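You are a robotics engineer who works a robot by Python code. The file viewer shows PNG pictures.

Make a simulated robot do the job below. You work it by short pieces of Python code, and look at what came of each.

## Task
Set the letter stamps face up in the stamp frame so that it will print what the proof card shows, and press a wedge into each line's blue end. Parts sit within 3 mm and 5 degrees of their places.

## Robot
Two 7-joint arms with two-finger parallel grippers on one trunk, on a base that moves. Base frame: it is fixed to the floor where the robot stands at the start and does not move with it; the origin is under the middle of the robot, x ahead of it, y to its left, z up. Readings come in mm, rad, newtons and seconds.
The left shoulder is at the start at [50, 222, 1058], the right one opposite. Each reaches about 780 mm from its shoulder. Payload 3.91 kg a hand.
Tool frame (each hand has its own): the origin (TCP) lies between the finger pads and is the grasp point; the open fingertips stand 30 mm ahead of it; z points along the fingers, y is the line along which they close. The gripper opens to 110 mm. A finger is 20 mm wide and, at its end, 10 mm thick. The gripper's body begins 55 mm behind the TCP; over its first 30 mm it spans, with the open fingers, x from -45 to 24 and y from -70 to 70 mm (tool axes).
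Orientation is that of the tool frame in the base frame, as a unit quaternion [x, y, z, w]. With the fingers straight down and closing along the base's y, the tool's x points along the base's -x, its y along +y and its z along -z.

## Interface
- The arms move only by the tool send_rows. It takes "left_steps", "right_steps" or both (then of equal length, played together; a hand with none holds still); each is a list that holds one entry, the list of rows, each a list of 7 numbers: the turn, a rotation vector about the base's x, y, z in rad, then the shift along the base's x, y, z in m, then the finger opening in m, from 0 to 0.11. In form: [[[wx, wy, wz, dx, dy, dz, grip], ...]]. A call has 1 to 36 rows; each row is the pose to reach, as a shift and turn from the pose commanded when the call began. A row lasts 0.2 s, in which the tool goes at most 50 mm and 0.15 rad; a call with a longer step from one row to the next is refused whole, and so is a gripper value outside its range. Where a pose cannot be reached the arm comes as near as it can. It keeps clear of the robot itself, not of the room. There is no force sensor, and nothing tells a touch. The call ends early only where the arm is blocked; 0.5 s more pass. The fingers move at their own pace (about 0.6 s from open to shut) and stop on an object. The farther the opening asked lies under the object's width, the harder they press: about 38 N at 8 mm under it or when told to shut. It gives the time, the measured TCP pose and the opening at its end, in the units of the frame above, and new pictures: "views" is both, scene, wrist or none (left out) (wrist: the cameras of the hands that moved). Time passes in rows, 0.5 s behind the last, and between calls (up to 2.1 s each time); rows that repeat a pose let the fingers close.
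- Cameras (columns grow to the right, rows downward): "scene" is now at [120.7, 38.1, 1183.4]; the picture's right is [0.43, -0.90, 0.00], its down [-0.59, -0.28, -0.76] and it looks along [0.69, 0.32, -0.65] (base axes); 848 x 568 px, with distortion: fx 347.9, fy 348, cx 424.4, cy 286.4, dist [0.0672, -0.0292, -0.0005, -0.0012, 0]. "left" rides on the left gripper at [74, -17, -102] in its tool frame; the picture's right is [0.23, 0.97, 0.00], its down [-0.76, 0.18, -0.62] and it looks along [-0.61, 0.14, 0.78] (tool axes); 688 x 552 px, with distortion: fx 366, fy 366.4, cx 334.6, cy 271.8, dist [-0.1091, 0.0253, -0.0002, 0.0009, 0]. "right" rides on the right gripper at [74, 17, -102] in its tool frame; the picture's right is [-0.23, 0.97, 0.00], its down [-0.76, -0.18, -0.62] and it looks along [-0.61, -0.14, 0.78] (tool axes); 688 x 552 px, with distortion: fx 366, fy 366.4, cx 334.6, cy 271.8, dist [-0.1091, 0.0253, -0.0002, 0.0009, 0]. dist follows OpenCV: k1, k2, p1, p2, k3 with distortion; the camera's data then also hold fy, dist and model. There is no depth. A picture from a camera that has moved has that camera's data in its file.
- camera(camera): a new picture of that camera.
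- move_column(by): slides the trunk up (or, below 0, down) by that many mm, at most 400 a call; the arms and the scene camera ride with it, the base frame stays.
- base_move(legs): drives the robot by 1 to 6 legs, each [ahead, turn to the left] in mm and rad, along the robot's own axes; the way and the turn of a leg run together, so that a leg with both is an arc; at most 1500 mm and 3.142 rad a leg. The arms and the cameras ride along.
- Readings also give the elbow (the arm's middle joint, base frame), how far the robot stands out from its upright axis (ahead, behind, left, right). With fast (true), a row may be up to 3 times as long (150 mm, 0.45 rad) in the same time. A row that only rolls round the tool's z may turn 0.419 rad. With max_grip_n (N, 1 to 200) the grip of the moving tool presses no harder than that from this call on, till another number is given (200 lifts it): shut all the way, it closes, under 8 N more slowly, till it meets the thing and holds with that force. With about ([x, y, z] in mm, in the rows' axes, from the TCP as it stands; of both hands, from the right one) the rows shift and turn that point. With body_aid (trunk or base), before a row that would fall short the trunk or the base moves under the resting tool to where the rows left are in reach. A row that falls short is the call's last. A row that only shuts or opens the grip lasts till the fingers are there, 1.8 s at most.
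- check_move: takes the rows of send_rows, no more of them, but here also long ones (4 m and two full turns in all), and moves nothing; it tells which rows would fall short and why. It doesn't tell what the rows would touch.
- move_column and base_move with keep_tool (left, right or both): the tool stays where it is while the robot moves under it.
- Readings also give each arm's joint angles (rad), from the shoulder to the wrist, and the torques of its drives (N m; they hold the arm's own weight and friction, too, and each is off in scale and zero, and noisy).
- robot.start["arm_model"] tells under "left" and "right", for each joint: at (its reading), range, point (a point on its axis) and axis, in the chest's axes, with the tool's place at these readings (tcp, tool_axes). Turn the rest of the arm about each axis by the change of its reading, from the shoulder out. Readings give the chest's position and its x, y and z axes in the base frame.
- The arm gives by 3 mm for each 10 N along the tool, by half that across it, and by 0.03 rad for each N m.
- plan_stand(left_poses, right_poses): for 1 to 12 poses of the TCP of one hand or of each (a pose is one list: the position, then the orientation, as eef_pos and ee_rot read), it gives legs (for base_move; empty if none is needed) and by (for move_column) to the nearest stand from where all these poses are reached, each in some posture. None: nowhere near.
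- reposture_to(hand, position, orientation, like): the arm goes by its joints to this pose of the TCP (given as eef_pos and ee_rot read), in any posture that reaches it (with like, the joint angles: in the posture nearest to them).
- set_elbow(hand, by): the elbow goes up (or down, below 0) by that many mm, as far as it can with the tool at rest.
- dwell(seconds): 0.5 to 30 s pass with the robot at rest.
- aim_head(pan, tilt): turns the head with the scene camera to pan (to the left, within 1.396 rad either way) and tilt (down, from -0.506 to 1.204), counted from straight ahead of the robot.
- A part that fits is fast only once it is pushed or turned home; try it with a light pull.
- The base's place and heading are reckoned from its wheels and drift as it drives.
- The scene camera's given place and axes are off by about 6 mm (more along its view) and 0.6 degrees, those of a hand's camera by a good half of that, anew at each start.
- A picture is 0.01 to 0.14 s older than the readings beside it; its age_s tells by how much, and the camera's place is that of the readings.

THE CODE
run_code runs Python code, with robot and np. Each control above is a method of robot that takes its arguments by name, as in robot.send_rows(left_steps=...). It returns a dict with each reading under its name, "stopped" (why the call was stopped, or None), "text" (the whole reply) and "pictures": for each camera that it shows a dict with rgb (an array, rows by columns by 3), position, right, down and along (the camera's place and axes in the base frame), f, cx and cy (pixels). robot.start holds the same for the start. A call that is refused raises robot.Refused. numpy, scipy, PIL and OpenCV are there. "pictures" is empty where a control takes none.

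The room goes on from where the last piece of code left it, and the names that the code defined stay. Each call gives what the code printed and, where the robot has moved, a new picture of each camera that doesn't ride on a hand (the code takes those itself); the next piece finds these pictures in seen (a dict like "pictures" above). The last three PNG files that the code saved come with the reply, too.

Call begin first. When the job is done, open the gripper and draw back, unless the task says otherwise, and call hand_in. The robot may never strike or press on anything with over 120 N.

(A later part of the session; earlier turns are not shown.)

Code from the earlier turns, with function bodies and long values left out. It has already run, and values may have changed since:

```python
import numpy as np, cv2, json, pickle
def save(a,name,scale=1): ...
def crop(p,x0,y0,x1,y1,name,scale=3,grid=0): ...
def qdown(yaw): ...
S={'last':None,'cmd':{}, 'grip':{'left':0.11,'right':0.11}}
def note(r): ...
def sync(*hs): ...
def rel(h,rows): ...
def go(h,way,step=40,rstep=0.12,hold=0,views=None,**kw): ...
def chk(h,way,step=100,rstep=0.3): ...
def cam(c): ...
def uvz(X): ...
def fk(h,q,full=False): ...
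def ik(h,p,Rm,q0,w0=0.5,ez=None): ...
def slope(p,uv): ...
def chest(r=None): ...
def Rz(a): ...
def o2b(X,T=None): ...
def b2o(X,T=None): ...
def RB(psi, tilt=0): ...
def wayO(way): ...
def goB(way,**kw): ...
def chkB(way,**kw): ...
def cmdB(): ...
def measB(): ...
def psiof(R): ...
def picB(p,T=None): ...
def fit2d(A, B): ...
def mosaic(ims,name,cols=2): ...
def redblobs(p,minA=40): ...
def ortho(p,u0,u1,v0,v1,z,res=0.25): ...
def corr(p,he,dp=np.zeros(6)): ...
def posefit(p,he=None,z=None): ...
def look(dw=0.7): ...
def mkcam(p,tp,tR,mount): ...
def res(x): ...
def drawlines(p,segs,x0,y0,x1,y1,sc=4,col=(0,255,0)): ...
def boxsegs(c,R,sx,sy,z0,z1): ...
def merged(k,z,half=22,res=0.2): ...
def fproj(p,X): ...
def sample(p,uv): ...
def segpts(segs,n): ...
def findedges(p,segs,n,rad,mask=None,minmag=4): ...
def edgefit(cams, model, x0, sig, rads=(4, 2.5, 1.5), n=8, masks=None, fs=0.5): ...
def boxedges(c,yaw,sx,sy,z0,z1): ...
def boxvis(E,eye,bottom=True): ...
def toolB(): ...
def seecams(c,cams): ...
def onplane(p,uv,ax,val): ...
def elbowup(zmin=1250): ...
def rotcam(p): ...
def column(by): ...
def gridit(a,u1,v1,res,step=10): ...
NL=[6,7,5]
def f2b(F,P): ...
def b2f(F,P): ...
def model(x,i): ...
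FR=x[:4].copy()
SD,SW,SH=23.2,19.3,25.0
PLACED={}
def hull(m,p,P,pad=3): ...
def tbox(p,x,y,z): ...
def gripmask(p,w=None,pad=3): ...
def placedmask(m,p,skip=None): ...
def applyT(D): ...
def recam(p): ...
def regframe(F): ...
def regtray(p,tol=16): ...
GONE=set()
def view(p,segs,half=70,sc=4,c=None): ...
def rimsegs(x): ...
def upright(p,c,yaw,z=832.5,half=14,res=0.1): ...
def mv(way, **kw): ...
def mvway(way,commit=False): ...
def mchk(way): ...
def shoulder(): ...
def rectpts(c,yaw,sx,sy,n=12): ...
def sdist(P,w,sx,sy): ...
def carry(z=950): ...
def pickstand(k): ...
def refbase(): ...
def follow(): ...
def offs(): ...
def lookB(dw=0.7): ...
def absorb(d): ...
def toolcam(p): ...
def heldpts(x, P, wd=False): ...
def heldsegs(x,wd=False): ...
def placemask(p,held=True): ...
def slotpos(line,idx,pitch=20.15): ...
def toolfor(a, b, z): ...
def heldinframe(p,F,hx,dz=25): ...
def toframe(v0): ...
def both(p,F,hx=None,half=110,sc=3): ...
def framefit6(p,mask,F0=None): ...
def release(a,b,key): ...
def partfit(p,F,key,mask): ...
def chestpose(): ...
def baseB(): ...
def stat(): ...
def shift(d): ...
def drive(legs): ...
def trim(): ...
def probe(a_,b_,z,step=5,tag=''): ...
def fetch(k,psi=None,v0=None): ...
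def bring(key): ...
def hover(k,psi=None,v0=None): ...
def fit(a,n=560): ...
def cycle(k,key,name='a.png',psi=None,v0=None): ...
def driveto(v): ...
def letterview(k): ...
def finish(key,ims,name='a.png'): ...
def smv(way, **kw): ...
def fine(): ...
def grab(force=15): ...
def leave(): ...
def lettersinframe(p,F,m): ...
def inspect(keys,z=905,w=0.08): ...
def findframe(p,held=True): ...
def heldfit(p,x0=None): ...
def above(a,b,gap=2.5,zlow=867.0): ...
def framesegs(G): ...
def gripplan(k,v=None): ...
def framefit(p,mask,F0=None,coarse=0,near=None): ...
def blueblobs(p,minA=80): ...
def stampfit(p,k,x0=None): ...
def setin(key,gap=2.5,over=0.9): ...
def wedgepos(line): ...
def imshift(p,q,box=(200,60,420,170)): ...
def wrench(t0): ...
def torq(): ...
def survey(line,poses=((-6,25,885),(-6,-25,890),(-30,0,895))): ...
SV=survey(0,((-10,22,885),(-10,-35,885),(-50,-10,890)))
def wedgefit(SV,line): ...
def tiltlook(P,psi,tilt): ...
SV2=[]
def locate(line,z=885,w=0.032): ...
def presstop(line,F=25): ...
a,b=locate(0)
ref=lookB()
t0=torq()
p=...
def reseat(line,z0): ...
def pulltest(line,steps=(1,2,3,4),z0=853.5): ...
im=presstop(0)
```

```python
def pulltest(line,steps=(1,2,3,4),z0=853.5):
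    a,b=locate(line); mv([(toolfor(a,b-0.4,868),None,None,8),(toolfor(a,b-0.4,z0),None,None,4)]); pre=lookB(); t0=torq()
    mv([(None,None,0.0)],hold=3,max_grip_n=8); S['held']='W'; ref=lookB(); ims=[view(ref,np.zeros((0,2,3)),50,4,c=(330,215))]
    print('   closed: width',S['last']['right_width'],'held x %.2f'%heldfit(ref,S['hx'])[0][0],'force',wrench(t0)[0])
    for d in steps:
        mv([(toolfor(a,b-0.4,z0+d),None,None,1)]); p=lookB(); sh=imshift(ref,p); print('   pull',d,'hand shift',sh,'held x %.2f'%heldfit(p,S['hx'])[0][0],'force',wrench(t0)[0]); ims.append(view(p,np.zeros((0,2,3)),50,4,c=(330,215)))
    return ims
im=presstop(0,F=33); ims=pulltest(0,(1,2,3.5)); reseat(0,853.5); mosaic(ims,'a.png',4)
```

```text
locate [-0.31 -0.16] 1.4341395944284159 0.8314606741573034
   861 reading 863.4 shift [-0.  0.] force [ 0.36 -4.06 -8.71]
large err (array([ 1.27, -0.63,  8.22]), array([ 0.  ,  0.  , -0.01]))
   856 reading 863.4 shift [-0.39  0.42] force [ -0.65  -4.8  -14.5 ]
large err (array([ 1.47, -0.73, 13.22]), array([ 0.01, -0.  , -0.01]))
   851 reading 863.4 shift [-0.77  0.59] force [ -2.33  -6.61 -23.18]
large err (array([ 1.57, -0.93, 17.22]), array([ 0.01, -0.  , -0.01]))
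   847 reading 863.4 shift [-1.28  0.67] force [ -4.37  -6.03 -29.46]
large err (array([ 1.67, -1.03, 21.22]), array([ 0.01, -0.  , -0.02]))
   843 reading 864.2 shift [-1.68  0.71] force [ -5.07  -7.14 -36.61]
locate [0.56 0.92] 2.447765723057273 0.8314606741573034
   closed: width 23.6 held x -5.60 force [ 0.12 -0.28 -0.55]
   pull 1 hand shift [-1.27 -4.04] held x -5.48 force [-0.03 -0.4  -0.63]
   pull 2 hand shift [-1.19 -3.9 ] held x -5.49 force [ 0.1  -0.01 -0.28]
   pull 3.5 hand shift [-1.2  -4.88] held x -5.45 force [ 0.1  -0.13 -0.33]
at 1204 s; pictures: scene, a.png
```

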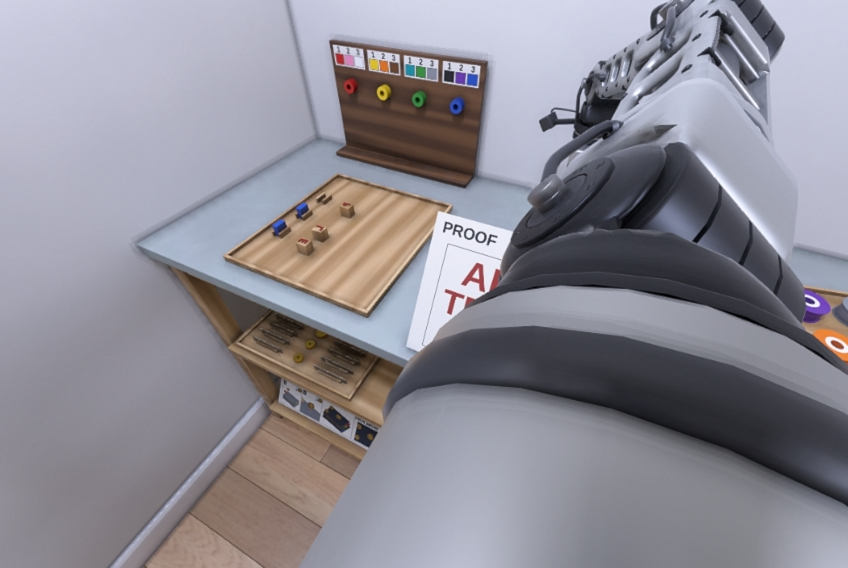

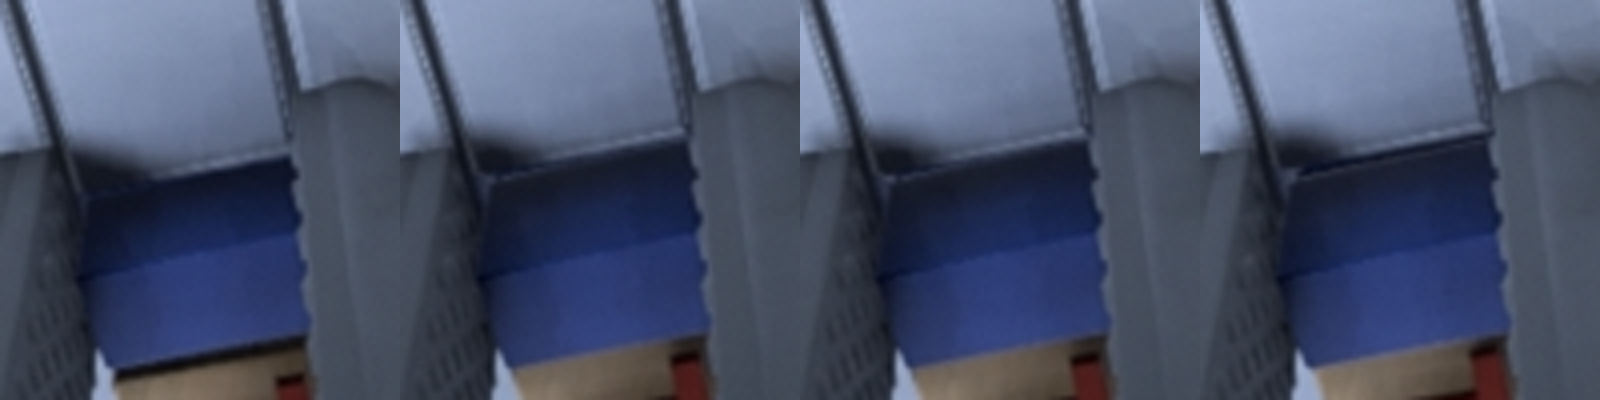

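```python
im=presstop(0,F=20); S['held']=None
SV=survey(0,((-10,22,885),(-10,-35,885))); ims=wedgefit(SV,0); print(offs())
leave(); print(offs()); im=hover('W2',v0=0); print(offs()); im2=fine(); print(offs()); mosaic([fit(x_) for x_ in ims+[im,im2]],'a.png')
```

```text
locate [-0.02 -0.6 ] 1.7098581537129576 0.8131868131868132
   861 reading 864.2 shift [ 0. -0.] force [-2.6  -0.98 -5.75]
large err (array([1.38, 1.15, 8.92]), array([ 0.01, -0.  , -0.01]))
   856 reading 864.1 shift [-0.33  0.27] force [ -4.66  -1.2  -14.27]
large err (array([ 1.58,  1.05, 13.92]), array([ 0.01, -0.  , -0.01]))
   851 reading 864.1 shift [-0.81  0.37] force [ -5.79  -2.8  -22.88]
wedge off [-0.65 -0.25] yaw 0.9 top 14.53 | last stamp off [-0.43 -1.09] top 13.81 {'n': 157, 'of': 160, 'med': 0.195403811691897, 'inl': 0.8853503184713376}
[-0.16 -1.23 -1.6   0.   -0.   -0.22]
[-0.37 -0.89 -0.1   0.07 -0.48 -0.11]
drive [316.01   0.  ] offs [-0.04  0.44 -0.4  -0.    0.   -0.17]
reg (array([ 0.  ,  1.75, -0.15]), 1, array([ 1.75, -0.15]), 0.0)
W2 seen off by [-0.39  0.68 -0.84] {'n': 60, 'of': 60, 'med': 0.32238121927935903, 'inl': 0.75}
plan [609.66 289.49] 34 0.0 5.0 5.0
tcp [609.42 287.34 892.5 ] psi -90.1 w 33.7 q [-0.11  2.07 -0.61  1.75 -1.07  0.84 -0.15] elbow [ 558.   72. 1268.] base [68. -5.] hd 89.5 chest z 1138.1
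[-0.16 -1.59 -0.5   0.   -0.   -0.3 ]
  fine [-0.71 -0.04 -1.86] along closing line -0.71 0.7241379310344828 33.7
  fine [ 0.26  0.   -2.35] along closing line 0.26 0.7166666666666667 33.7
[ 1.15 -1.52 -0.3   0.    0.    0.2 ]
at 1233 s; pictures: scene, a.png
```

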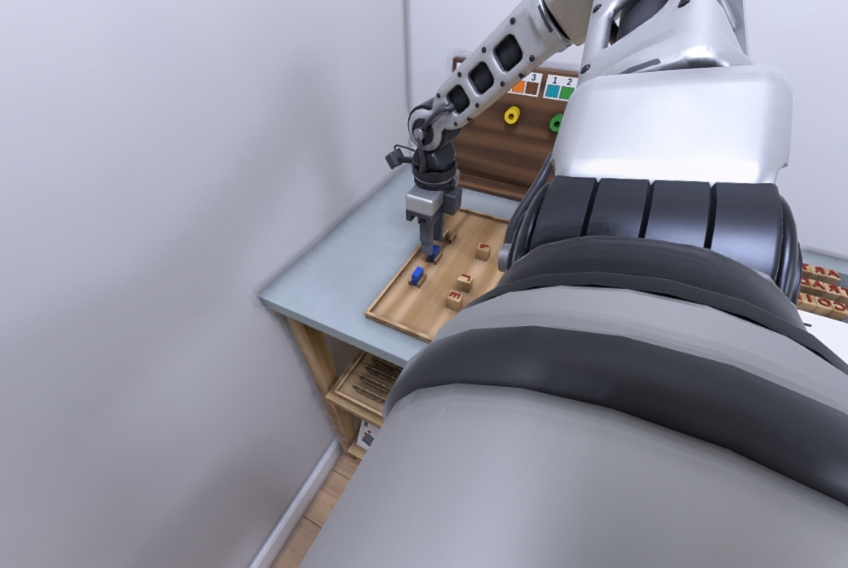

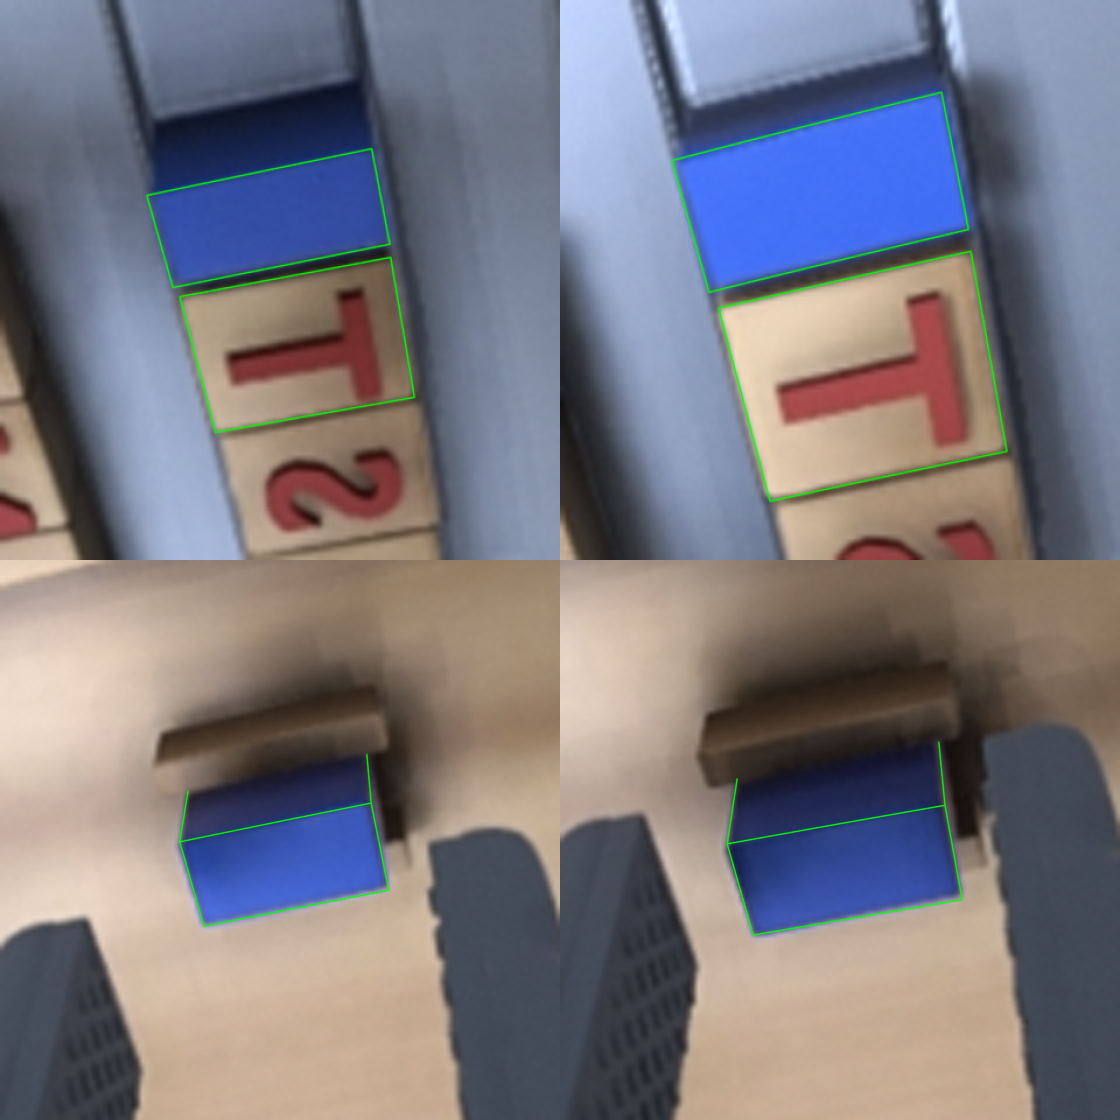

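```python
def wedgein(line):
    a,b=wedgepos(line); b+=0.2; toframe(FR[1]+b-95); im=above(a,b,gap=0); stat(); t0=torq(); o0=offs()[2]
    for z in (859,854.5):
        p,F,e,hx=probe(a,b,z,3); f=wrench(t0)[0]; print('      reading %.1f'%measB()[0][2],'force',f)
        if f[2]<-6: save(both(p,F,hx),'a.png'); mv([(toolfor(a,b,870),None,None,5)]); raise RuntimeError('wedge caught')
    for z in (850,846):
        mv([(toolfor(a,b,z),None,None,2)]); p=lookB(); print('      press',z,'reading %.1f'%measB()[0][2],'force',wrench(t0)[0])
    im2=view(p,np.zeros((0,2,3)),70,4,c=(330,215))
    mv([(toolfor(a,b,851),None,None,2)]); release(a,b,(line,NL[line])); p0=toolB()[0]; mv([([p0[0],p0[1],895],None)])
    return [im,im2]
k,c,ps,w=S['pick']; S['pick']=(k,c,ps-0.8,w)
p=grab(25); print(heldfit(p)); ims=wedgein(1)
SV=survey(1,((-10,22,885),(-10,-35,885))); ims+=wedgefit(SV,1); mosaic([fit(x_) for x_ in ims],'a.png')
```

```text
width 22.9 22.9
(array([-5.01,  0.1 , 19.  ,  0.  ]), {'n': 24, 'of': 24, 'med': 0.09578729699748458, 'inl': 1.0})
drive [-309.12    0.  ] offs [ 0.39 -0.36  0.7   0.07  0.09 -0.05]
frame [ 1.7  -4.31 -0.72 -0.21] n 132 inl 0.77 (8, 8) [-0.33  1.48]
  err [ 0.96 -0.51 22.34] yaw -0.17 n 70 inl 0.91
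held [-5.35  0.1  19.    0.04] 0.6635852513480406
  err [-0.64 -0.32  4.16] yaw -0.22 n 61 inl 1.00
  err [-0.4   0.74  3.64] yaw -0.21 n 59 inl 1.00
  err [0.23 0.86 3.62] yaw -0.20 n 61 inl 1.00
  err [0.11 0.85 4.29] yaw -0.22 n 60 inl 1.00
  err [-0.06 -0.49  3.93] yaw -0.23 n 60 inl 1.00
tcp [ 796.63 -212.62  866.4 ] psi -88.5 w 22.9 q [ 0.58  1.92 -1.57  1.1  -0.73  0.96 -1.12] elbow [ 574. -312. 1208.] base [  63. -318.] hd 90.1 chest z 1138.1
    z 859 err [ 0.34 -0.4  -0.89] inl 1.00 held [-5.56  0.08] w 22.9
      reading 859.1 force [-0.3   0.7   1.82]
    z 854.5 err [ 0.01 -0.55 -0.71] inl 0.98 held [-5.41  0.18] w 22.9
      reading 855.1 force [ 2.77  0.23 -0.23]
      press 850 reading 852.4 force [ 1.08 -0.02 -2.67]
large err (array([-0.35,  0.3 ,  7.22]), array([ 0.  , -0.  ,  0.01]))
      press 846 reading 852.4 force [ 0.28 -1.32 -9.6 ]
wedge off [-1.19 -0.83] yaw 0.7 top 13.61 | last stamp off [-0.85 -2.08] top 12.60 {'n': 159, 'of': 160, 'med': 0.20571558410576804, 'inl': 0.7358490566037735}
at 1270 s; pictures: scene, a.png
```

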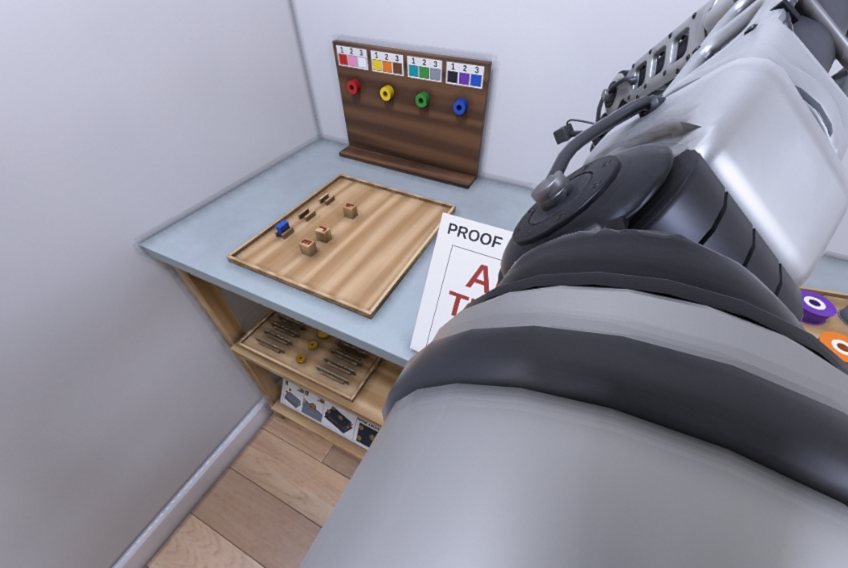

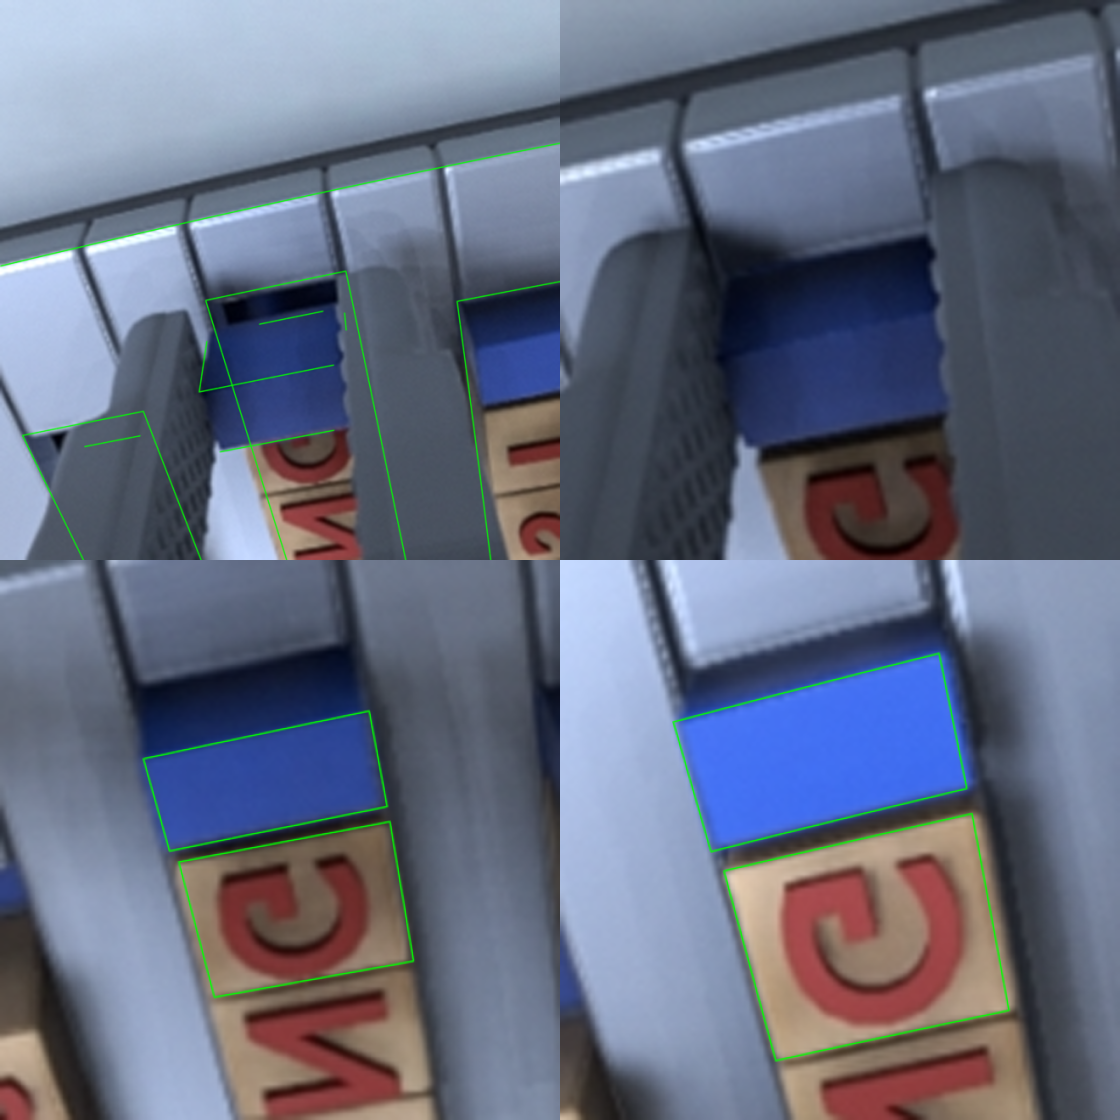

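```python
note(robot.dwell(seconds=0.5)); stat(); print(offs(),S['held'],sorted(PLACED),sorted(GONE))
im=presstop(1,F=25)
SV=survey(1,((-10,22,885),(-10,-35,885))); mosaic([fit(x_) for x_ in [im]+wedgefit(SV,1)],'a.png',3)
```

```text
tcp [ 786.75 -254.45  884.1 ] psi -88.8 w 90.1 q [ 0.67  2.04 -1.68  1.2  -0.72  0.95 -1.18] elbow [ 560. -339. 1230.] base [  64. -318.] hd 90.1 chest z 1139.3
[-0.58 -0.39 -0.9  -0.19  0.13 -0.08] None [(0, 0), (0, 1), (0, 2), (0, 3), (0, 4), (0, 5), (0, 6), (1, 0), (1, 1), (1, 2), (1, 3), (1, 4), (1, 5), (1, 6), (1, 7), (2, 0), (2, 1), (2, 2), (2, 3), (2, 4)] ['A1', 'A2', 'C', 'D', 'G', 'I1', 'I2', 'I3', 'N1', 'N2', 'O', 'R1', 'R2', 'S1', 'S2', 'T1', 'T2', 'T3', 'W2', 'W3']
locate [-0.43  0.24] -0.30954320908369937 0.96875
   861 reading 864.4 shift [ 0. -0.] force [ 0.03 -0.64 -5.78]
large err (array([-0.24,  1.03,  9.22]), array([ 0., -0., -0.]))
   856 reading 864.4 shift [-0.57 -0.78] force [  0.02  -2.56 -15.26]
large err (array([-0.04,  0.73, 14.22]), array([ 0.01, -0.  , -0.01]))
   851 reading 863.4 shift [-1.22 -0.95] force [ -0.71  -4.17 -23.89]
large err (array([-0.14, -0.07, 17.22]), array([ 0.  , -0.01, -0.01]))
   847 reading 863.3 shift [-1.65 -1.06] force [ -0.09  -4.74 -30.71]
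wedge off [-0.57 -0.68] yaw 0.7 top 14.10 | last stamp off [-0.56 -1.68] top 13.63 {'n': 153, 'of': 160, 'med': 0.18271138496883862, 'inl': 0.7581699346405228}
at 1288 s; pictures: scene, a.png
```

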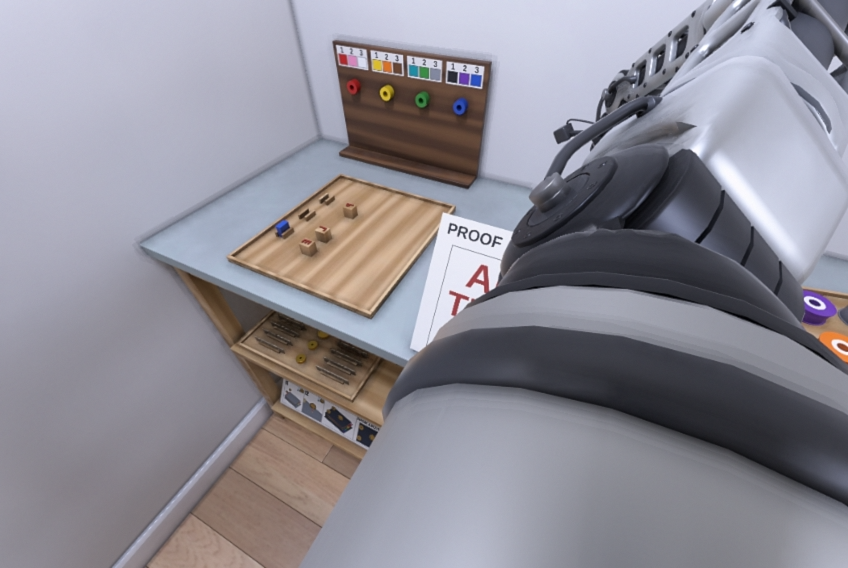

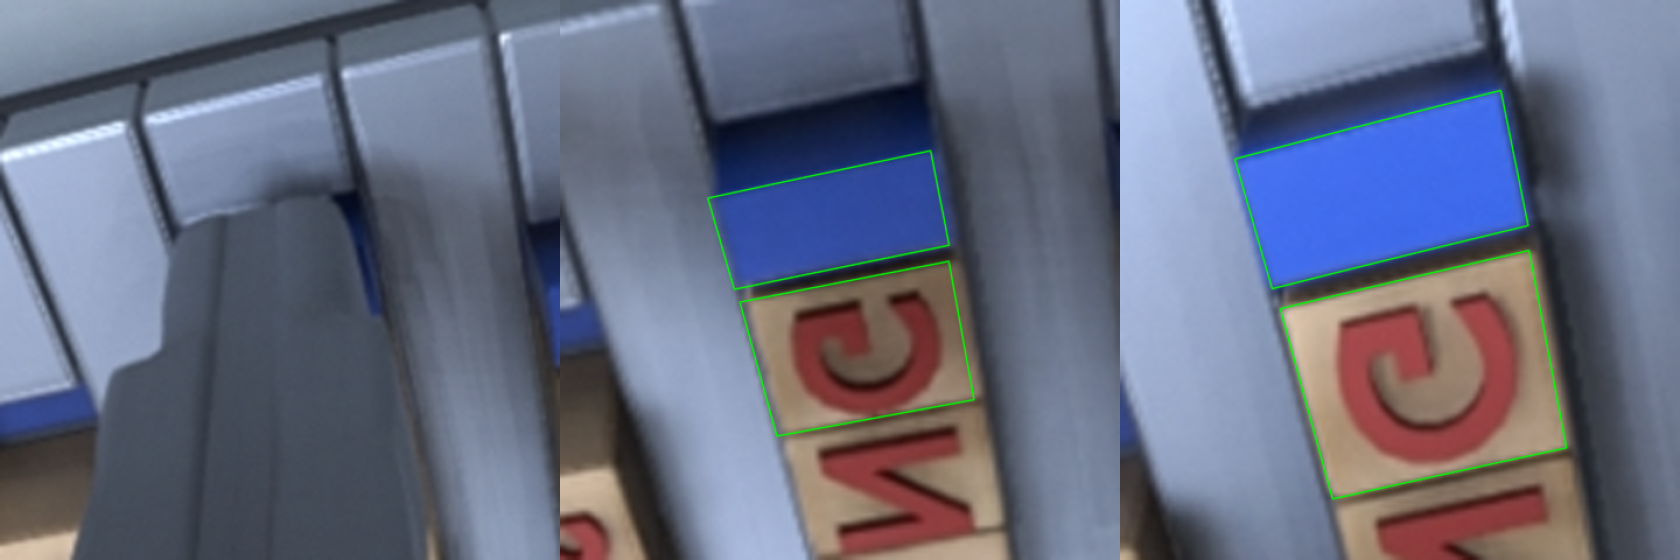

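```python
leave(); im=hover('W1',v0=-50); im2=fine()
k,c,ps,w=S['pick']; S['pick']=(k,c,ps-0.5,w)
p=grab(25); print(heldfit(p)); ims=[im2]+wedgein(2)
mosaic([fit(x_) for x_ in ims],'a.png',3)
```

```text
drive [266.94   0.  ] offs [ 0.12 -0.39  1.3   0.09 -0.07 -0.01]
reg (array([ 0.  ,  7.95, -0.64]), 2, array([ 7.95, -0.64]), 0.24378293543146712)
W1 seen off by [-0.14  0.82 -1.98] {'n': 60, 'of': 60, 'med': 0.43074901061509935, 'inl': 0.7333333333333333}
plan [539.8  289.46] 34 0.0 5.0 5.0
tcp [538.92 286.45 894.4 ] psi -89.5 w 34.0 q [-0.39  2.19 -0.33  1.85 -1.04  0.75  0.07] elbow [ 541.   80. 1286.] base [ 70. -51.] hd 90.2 chest z 1139.1
  fine [-0.07 -0.02 -2.68] along closing line -0.07 0.6833333333333333 34.0
width 23.1 23.1
(array([-4.96,  0.1 , 19.  , -0.14]), {'n': 24, 'of': 24, 'med': 0.2320540592046151, 'inl': 1.0})
drive [   0.     -0.02 -282.68    0.  ] offs [ 0.97  0.64 -0.3  -0.02  0.16 -0.25]
frame [ 8.43 -5.24  0.09  0.3 ] n 169 inl 0.76 (10, 10) [-0.03  1.33]
  err [-0.61 -1.15 23.01] yaw 0.12 n 70 inl 0.96
held [-5.38  0.1  19.    0.15] 0.4032998961216568
  err [-0.43 -0.43  5.81] yaw 0.10 n 60 inl 0.92
  err [-0.13  0.51  5.21] yaw 0.10 n 58 inl 0.91
  err [ 0.03 -0.19  5.27] yaw 0.10 n 60 inl 0.90
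tcp [ 753.17 -232.37  867.4 ] psi -89.0 w 23.1 q [ 0.53  2.01 -1.53  1.34 -0.78  0.86 -1.02] elbow [ 554. -344. 1239.] base [  56. -331.] hd 88.8 chest z 1140.8
    z 859 err [-0.3  -0.43  0.84] inl 0.92 held [-5.22  0.19] w 23.1
      reading 859.9 force [-0.38 -0.99  0.77]
    z 854.5 err [-0.38 -0.38  0.48] inl 0.97 held [-5.16  0.31] w 23.1
      reading 854.8 force [ 0.33 -0.27 -0.35]
      press 850 reading 853.4 force [ 0.15 -1.6  -3.55]
large err (array([-1.15,  2.01,  8.22]), array([ 0.  ,  0.  , -0.01]))
      press 846 reading 853.4 force [  0.67  -3.93 -12.5 ]
at 1331 s; pictures: scene, a.png
```

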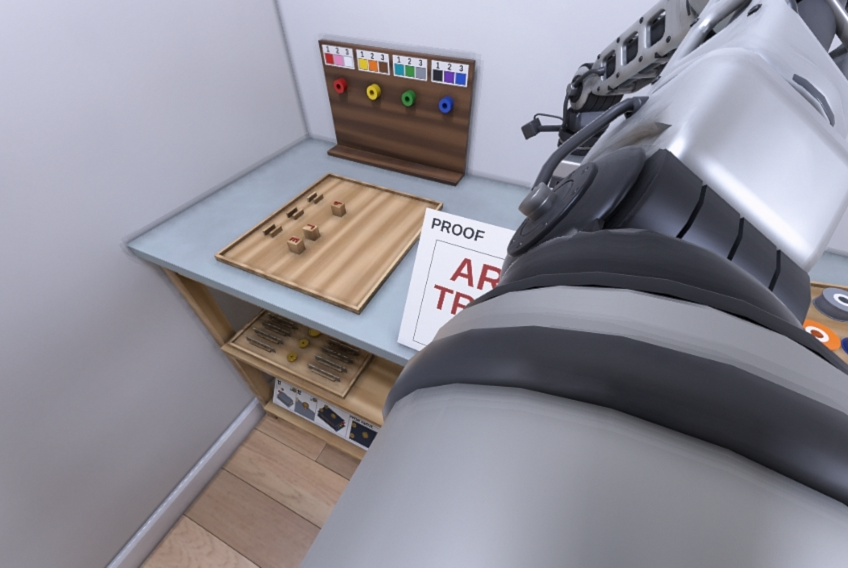

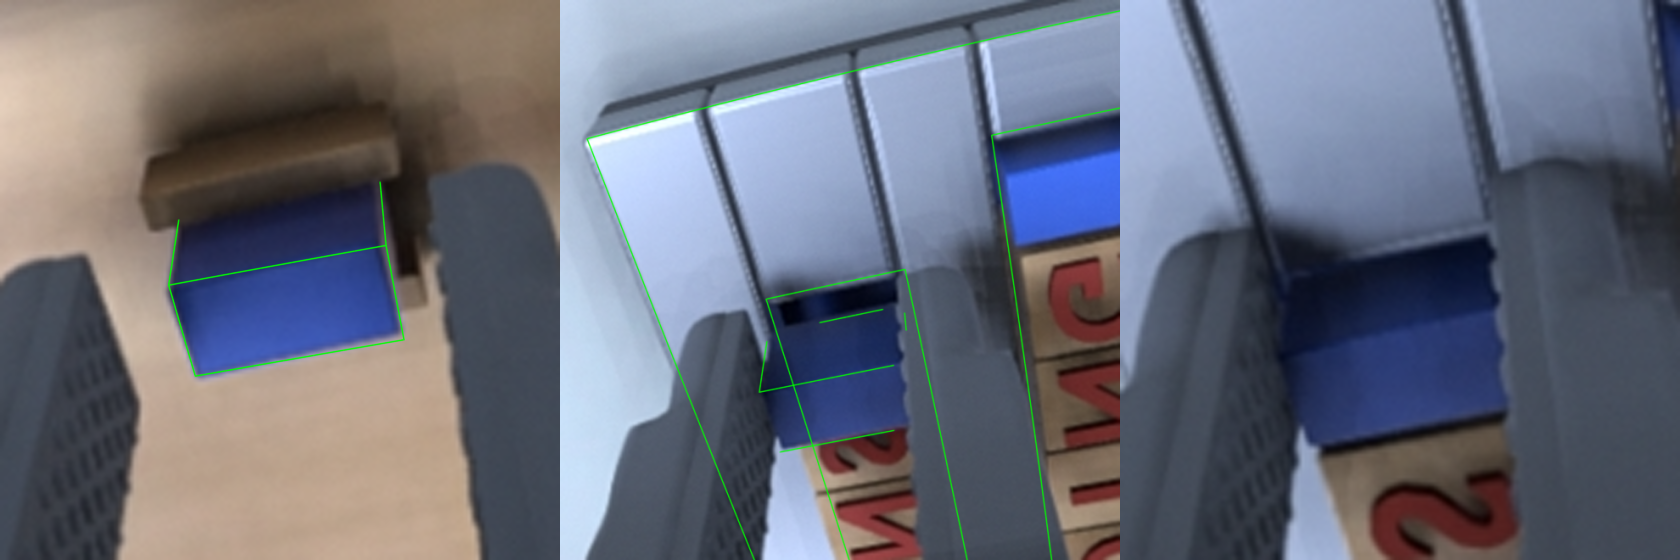

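```python
im=presstop(2,F=25)
FIN=[]
smv([(np.r_[f2b(FR,[-10,20,0])[:2],930],-90+FR[2],0.11)],max_grip_n=200)
for (a_,b_,z),psi,tilt in [((-10,22,945),-90+FR[2],0),((-15,-25,950),-90+FR[2],15),((-15,10,935),-90+FR[2],-18),((-25,0,935),-45,0),((-25,-15,950),-5,5),((-35,0,915),-5,-22)]:
    way=[(b2o(np.r_[f2b(FR,[a_,b_,0])[:2],z])-S['DP'],Rz(S['T'][0])*RB(psi,tilt)*S['DR'].inv(),0.11)]
    t=chk('right',way)
    if not t.startswith('every'): print(t); continue
    go('right',way); S['psi']=psi; FIN.append(lookB()); stat()
    if S['last']['right_elbow'][2]<1170: elbowup(1190)
mv([(np.r_[f2b(FR,[-20,0,0])[:2],950],-50)]); mv([(None,-90)])
mosaic([v['rgb'][:380] for v in FIN],'a.png',2)
```

```text
locate [0.2  0.47] -0.6937551606824854 0.9726027397260274
   861 reading 863.5 shift [-0. -0.] force [ 0.32 -1.32 -6.41]
large err (array([0.87, 2.  , 8.32]), array([ 0., -0., -0.]))
   856 reading 863.5 shift [-0.49  0.11] force [  0.37  -3.03 -15.59]
large err (array([ 0.97,  2.  , 13.32]), array([ 0.  , -0.  , -0.01]))
   851 reading 863.5 shift [-0.94  0.28] force [ -0.68  -2.97 -24.04]
large err (array([ 0.97,  2.  , 17.32]), array([ 0.  , -0.  , -0.01]))
   847 reading 863.5 shift [-1.38  0.21] force [  0.28  -5.69 -32.06]
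tcp [ 787.16 -265.32  943.8 ] psi -88.7 w 109.4 q [ 0.56  2.11 -1.5   1.18 -0.72  1.09 -1.18] elbow [ 544. -360. 1256.] base [  56. -329.] hd 88.8 chest z 1140.6
tcp [ 783.46 -313.02  950.  ] psi -88.6 w 109.4 q [ 0.88  2.23 -1.75  1.16 -0.55  1.09 -1.45] elbow [ 525. -418. 1240.] base [  56. -329.] hd 88.8 chest z 1140.6
tcp [ 782.77 -279.35  935.8 ] psi -88.6 w 109.4 q [ 0.3   2.06 -1.33  1.2  -0.92  1.16 -0.98] elbow [ 550. -321. 1256.] base [  57. -329.] hd 88.8 chest z 1138.0
tcp [ 771.64 -288.08  934.4 ] psi -44.9 w 109.4 q [ 0.72  2.17 -1.58  1.28 -0.85  1.07 -1.89] elbow [ 534. -387. 1249.] base [  57. -329.] hd 88.8 chest z 1138.0
tcp [ 773.77 -303.68  950.3 ] psi -4.9 w 109.4 q [ 0.87  2.16 -1.59  1.17 -0.91  1.27 -2.63] elbow [ 536. -407. 1233.] base [  57. -329.] hd 88.8 chest z 1138.0
tcp [ 762.77 -287.67  914.3 ] psi -5.2 w 109.4 q [ 0.61  2.29 -1.63  1.7  -1.36  0.54 -2.02] elbow [ 512. -395. 1290.] base [  57. -329.] hd 88.8 chest z 1138.0
at 1362 s; pictures: scene, a.png
```

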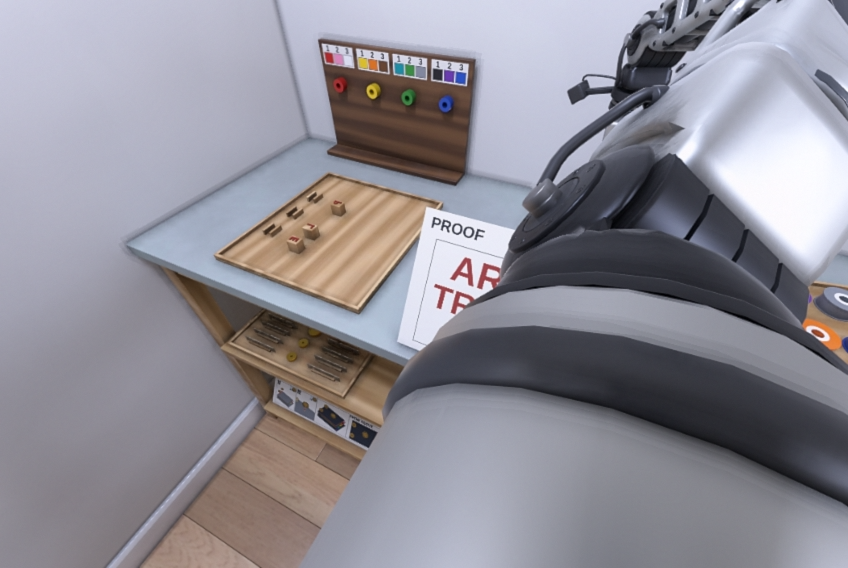

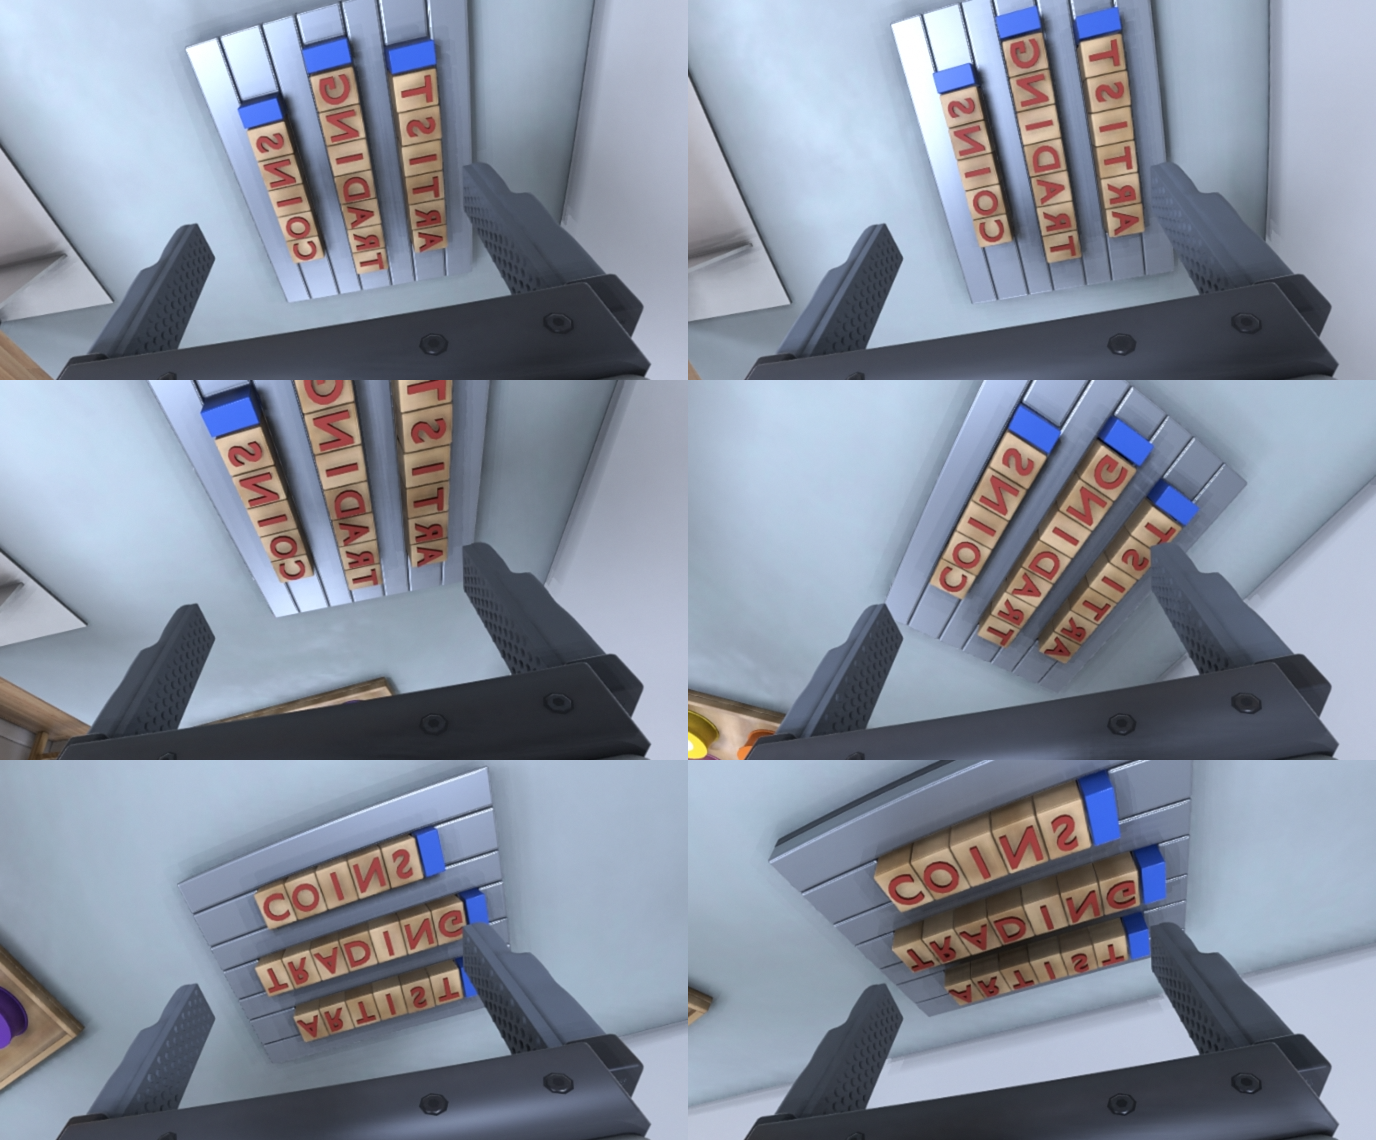

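```python
Fs=[];ms=[]
for p in FIN:
    F,info=framefit(p,placemask(p,False)); Fs.append(F); ms.append(gripmask(p,110)); print(F-FR,info['n'],round(info['inl'],2))
for key in sorted(PLACED):
    nm=PLACED[key][0]; wd=key[1]==NL[key[0]]; c=wedgepos(key[0]) if wd else slotpos(*key); dims=(23.7,11.8) if wd else (SD,SW)
    f=lambda x,i: f2b(Fs[i],boxedges(x[:2],x[2],*dims,0,x[3])[:4])
    x,info=edgefit(FIN,f,[c[0],c[1]-0.5,0,14.4 if wd else 13.9],[1,1,1,1],rads=(2,1.5),n=8,masks=ms)
    print(key,nm,'off',x[:2]-c,'yaw %.1f top %.1f inl %.2f'%(x[2],x[3],info['inl']))
top=upright(FIN[0],Fs[0][:2],Fs[0][2],Fs[0][3]+14.5,105,0.25)
save(np.hstack([top,top[:,::-1]]),'a.png')
crop(FIN[5],360,0,500,210,'b.png',5)
```

```text
[ 0.25  0.69 -0.14  0.03] 108 0.85
[-0.24  0.56 -0.11  0.16] 95 0.96
[-0.45 -0.86 -0.34 -0.83] 81 0.99
[-0.88  0.36 -0.24 -0.04] 95 0.91
[-0.35  0.17 -0.13  0.56] 113 0.92
[-0.48 -0.22 -0.07  0.97] 78 0.96
(0, 0) A2 off [-0.52 -0.2 ] yaw 0.1 top 14.4 inl 0.85
(0, 1) R2 off [-0.83 -1.  ] yaw -0.2 top 14.3 inl 0.79
(0, 2) T3 off [-0.76 -0.03] yaw -0.1 top 13.9 inl 0.78
(0, 3) I3 off [-0.76 -0.53] yaw -0.3 top 14.0 inl 0.79
(0, 4) S2 off [-0.17 -0.48] yaw -0.6 top 14.0 inl 0.83
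(0, 5) T2 off [-0.64 -1.06] yaw -0.3 top 14.3 inl 0.72
(0, 6) W3 off [-0.87 -0.23] yaw 0.8 top 15.8 inl 0.86
(1, 0) T1 off [-0.6   0.04] yaw -0.0 top 14.5 inl 0.76
(1, 1) R1 off [-0.48 -0.6 ] yaw -0.3 top 14.6 inl 0.80
(1, 2) A1 off [-0.23 -0.4 ] yaw 0.4 top 14.3 inl 0.75
(1, 3) D off [-0.39  0.19] yaw 0.1 top 14.4 inl 0.76
(1, 4) I2 off [-0.21 -0.6 ] yaw 0.2 top 14.2 inl 0.80
(1, 5) N2 off [-0.14 -0.27] yaw 0.2 top 14.5 inl 0.71
(1, 6) G off [-0.04 -1.06] yaw 0.3 top 14.0 inl 0.64
(1, 7) W2 off [-0.38 -0.39] yaw 0.7 top 14.4 inl 0.72
(2, 0) C off [-0.55  0.3 ] yaw -0.1 top 14.8 inl 0.87
(2, 1) O off [-0.27 -0.5 ] yaw -0.2 top 14.8 inl 0.77
(2, 2) I1 off [-0.33 -0.73] yaw 0.2 top 14.8 inl 0.78
(2, 3) N1 off [-0.27 -0.25] yaw 0.6 top 14.6 inl 0.76
(2, 4) S1 off [-0.18 -0.39] yaw 0.1 top 14.5 inl 0.74
(2, 5) W1 off [-0.48 -0.23] yaw 0.8 top 14.7 inl 0.72
at 1362 s; pictures: a.png, b.png
```

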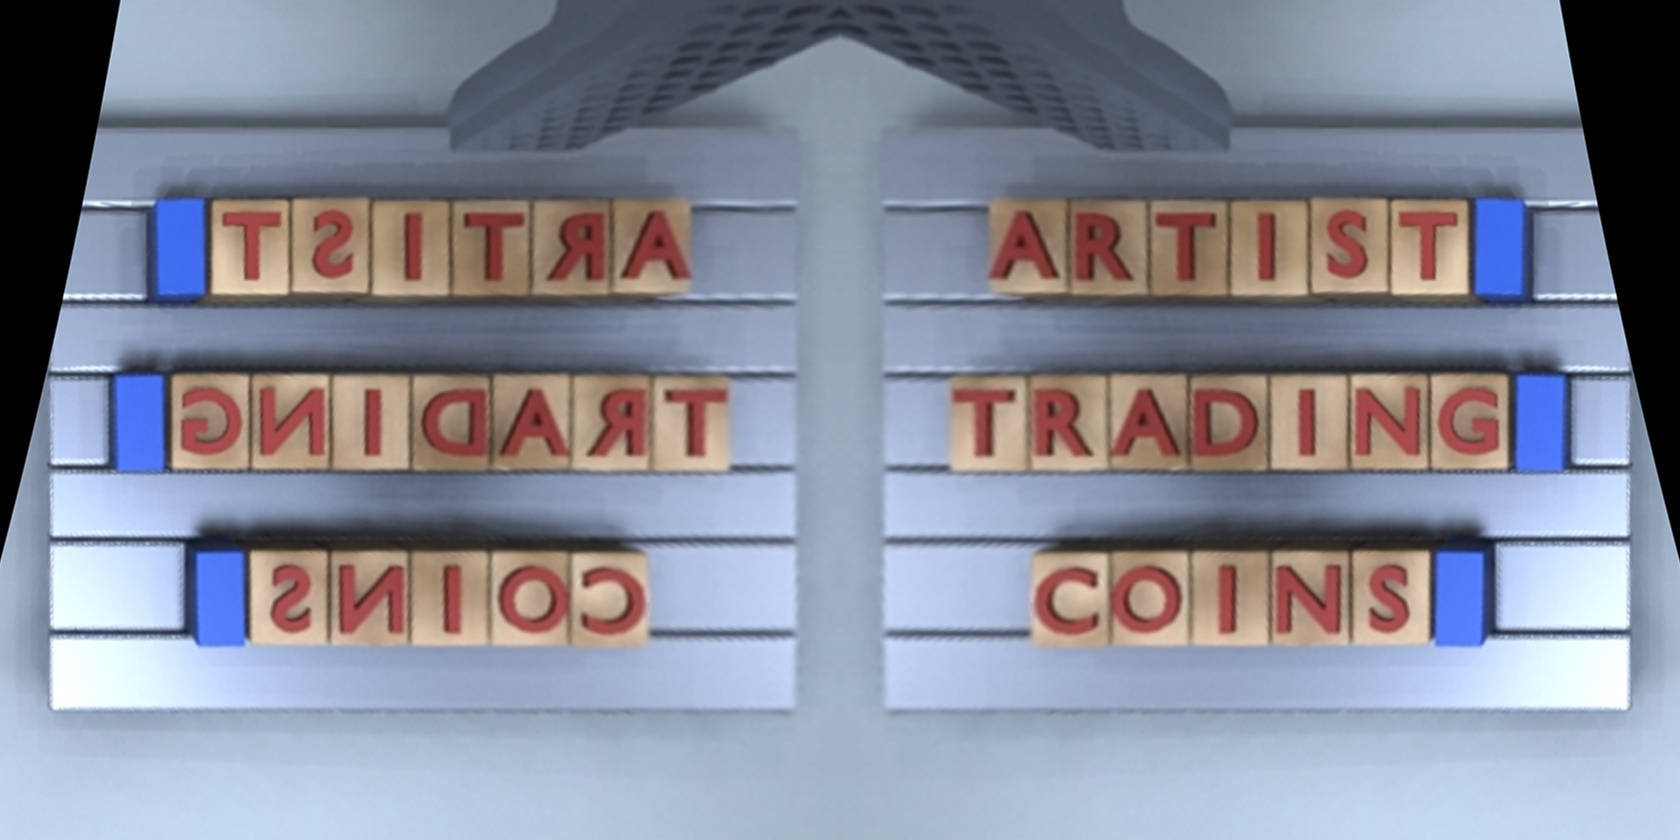

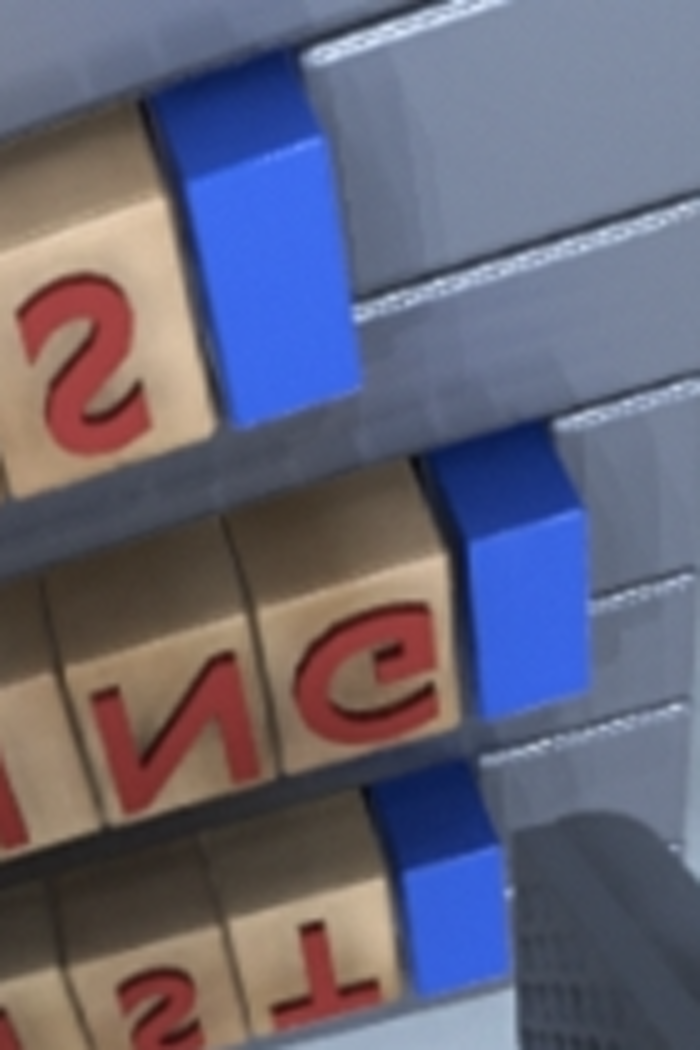

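```python
a,b=wedgepos(0)
SV=survey(0,((-10,22,890),(-10,-35,890))); smv([(np.r_[f2b(FR,[0,b,0])[:2],920],-90)])
for (da,db,z),psi,tilt in [((-25,10,893),-45,-28),((-30,-8,892),-10,-28)]:
    p=tiltlook(np.r_[f2b(FR,[a+da,b+db,0])[:2],z],psi,tilt)
    if p is not None: SV.append(p)
mv([(np.r_[f2b(FR,[0,b,0])[:2],930],-50)]); mv([(None,-90)])
mosaic(wedgefit(SV,0),'a.png',2)
```

```text
tcp [ 815.61 -216.71  893.9 ] psi -45.0 w 89.8 q [ 0.14  1.93 -1.11  1.26 -1.38  0.95 -1.28] elbow [ 564. -292. 1227.] base [  56. -330.] hd 88.8 chest z 1141.0
tcp [ 810.92 -235.15  891.8 ] psi -10.0 w 89.8 q [ 0.27  2.08 -1.41  1.5  -1.45  0.48 -1.71] elbow [ 549. -323. 1268.] base [  56. -330.] hd 88.8 chest z 1141.0
wedge off [-0.81 -0.34] yaw 0.9 top 15.17 | last stamp off [-0.65 -1.21] top 14.54 {'n': 318, 'of': 320, 'med': 0.25248974713221733, 'inl': 0.9182389937106918}
at 1374 s; pictures: scene, a.png
```

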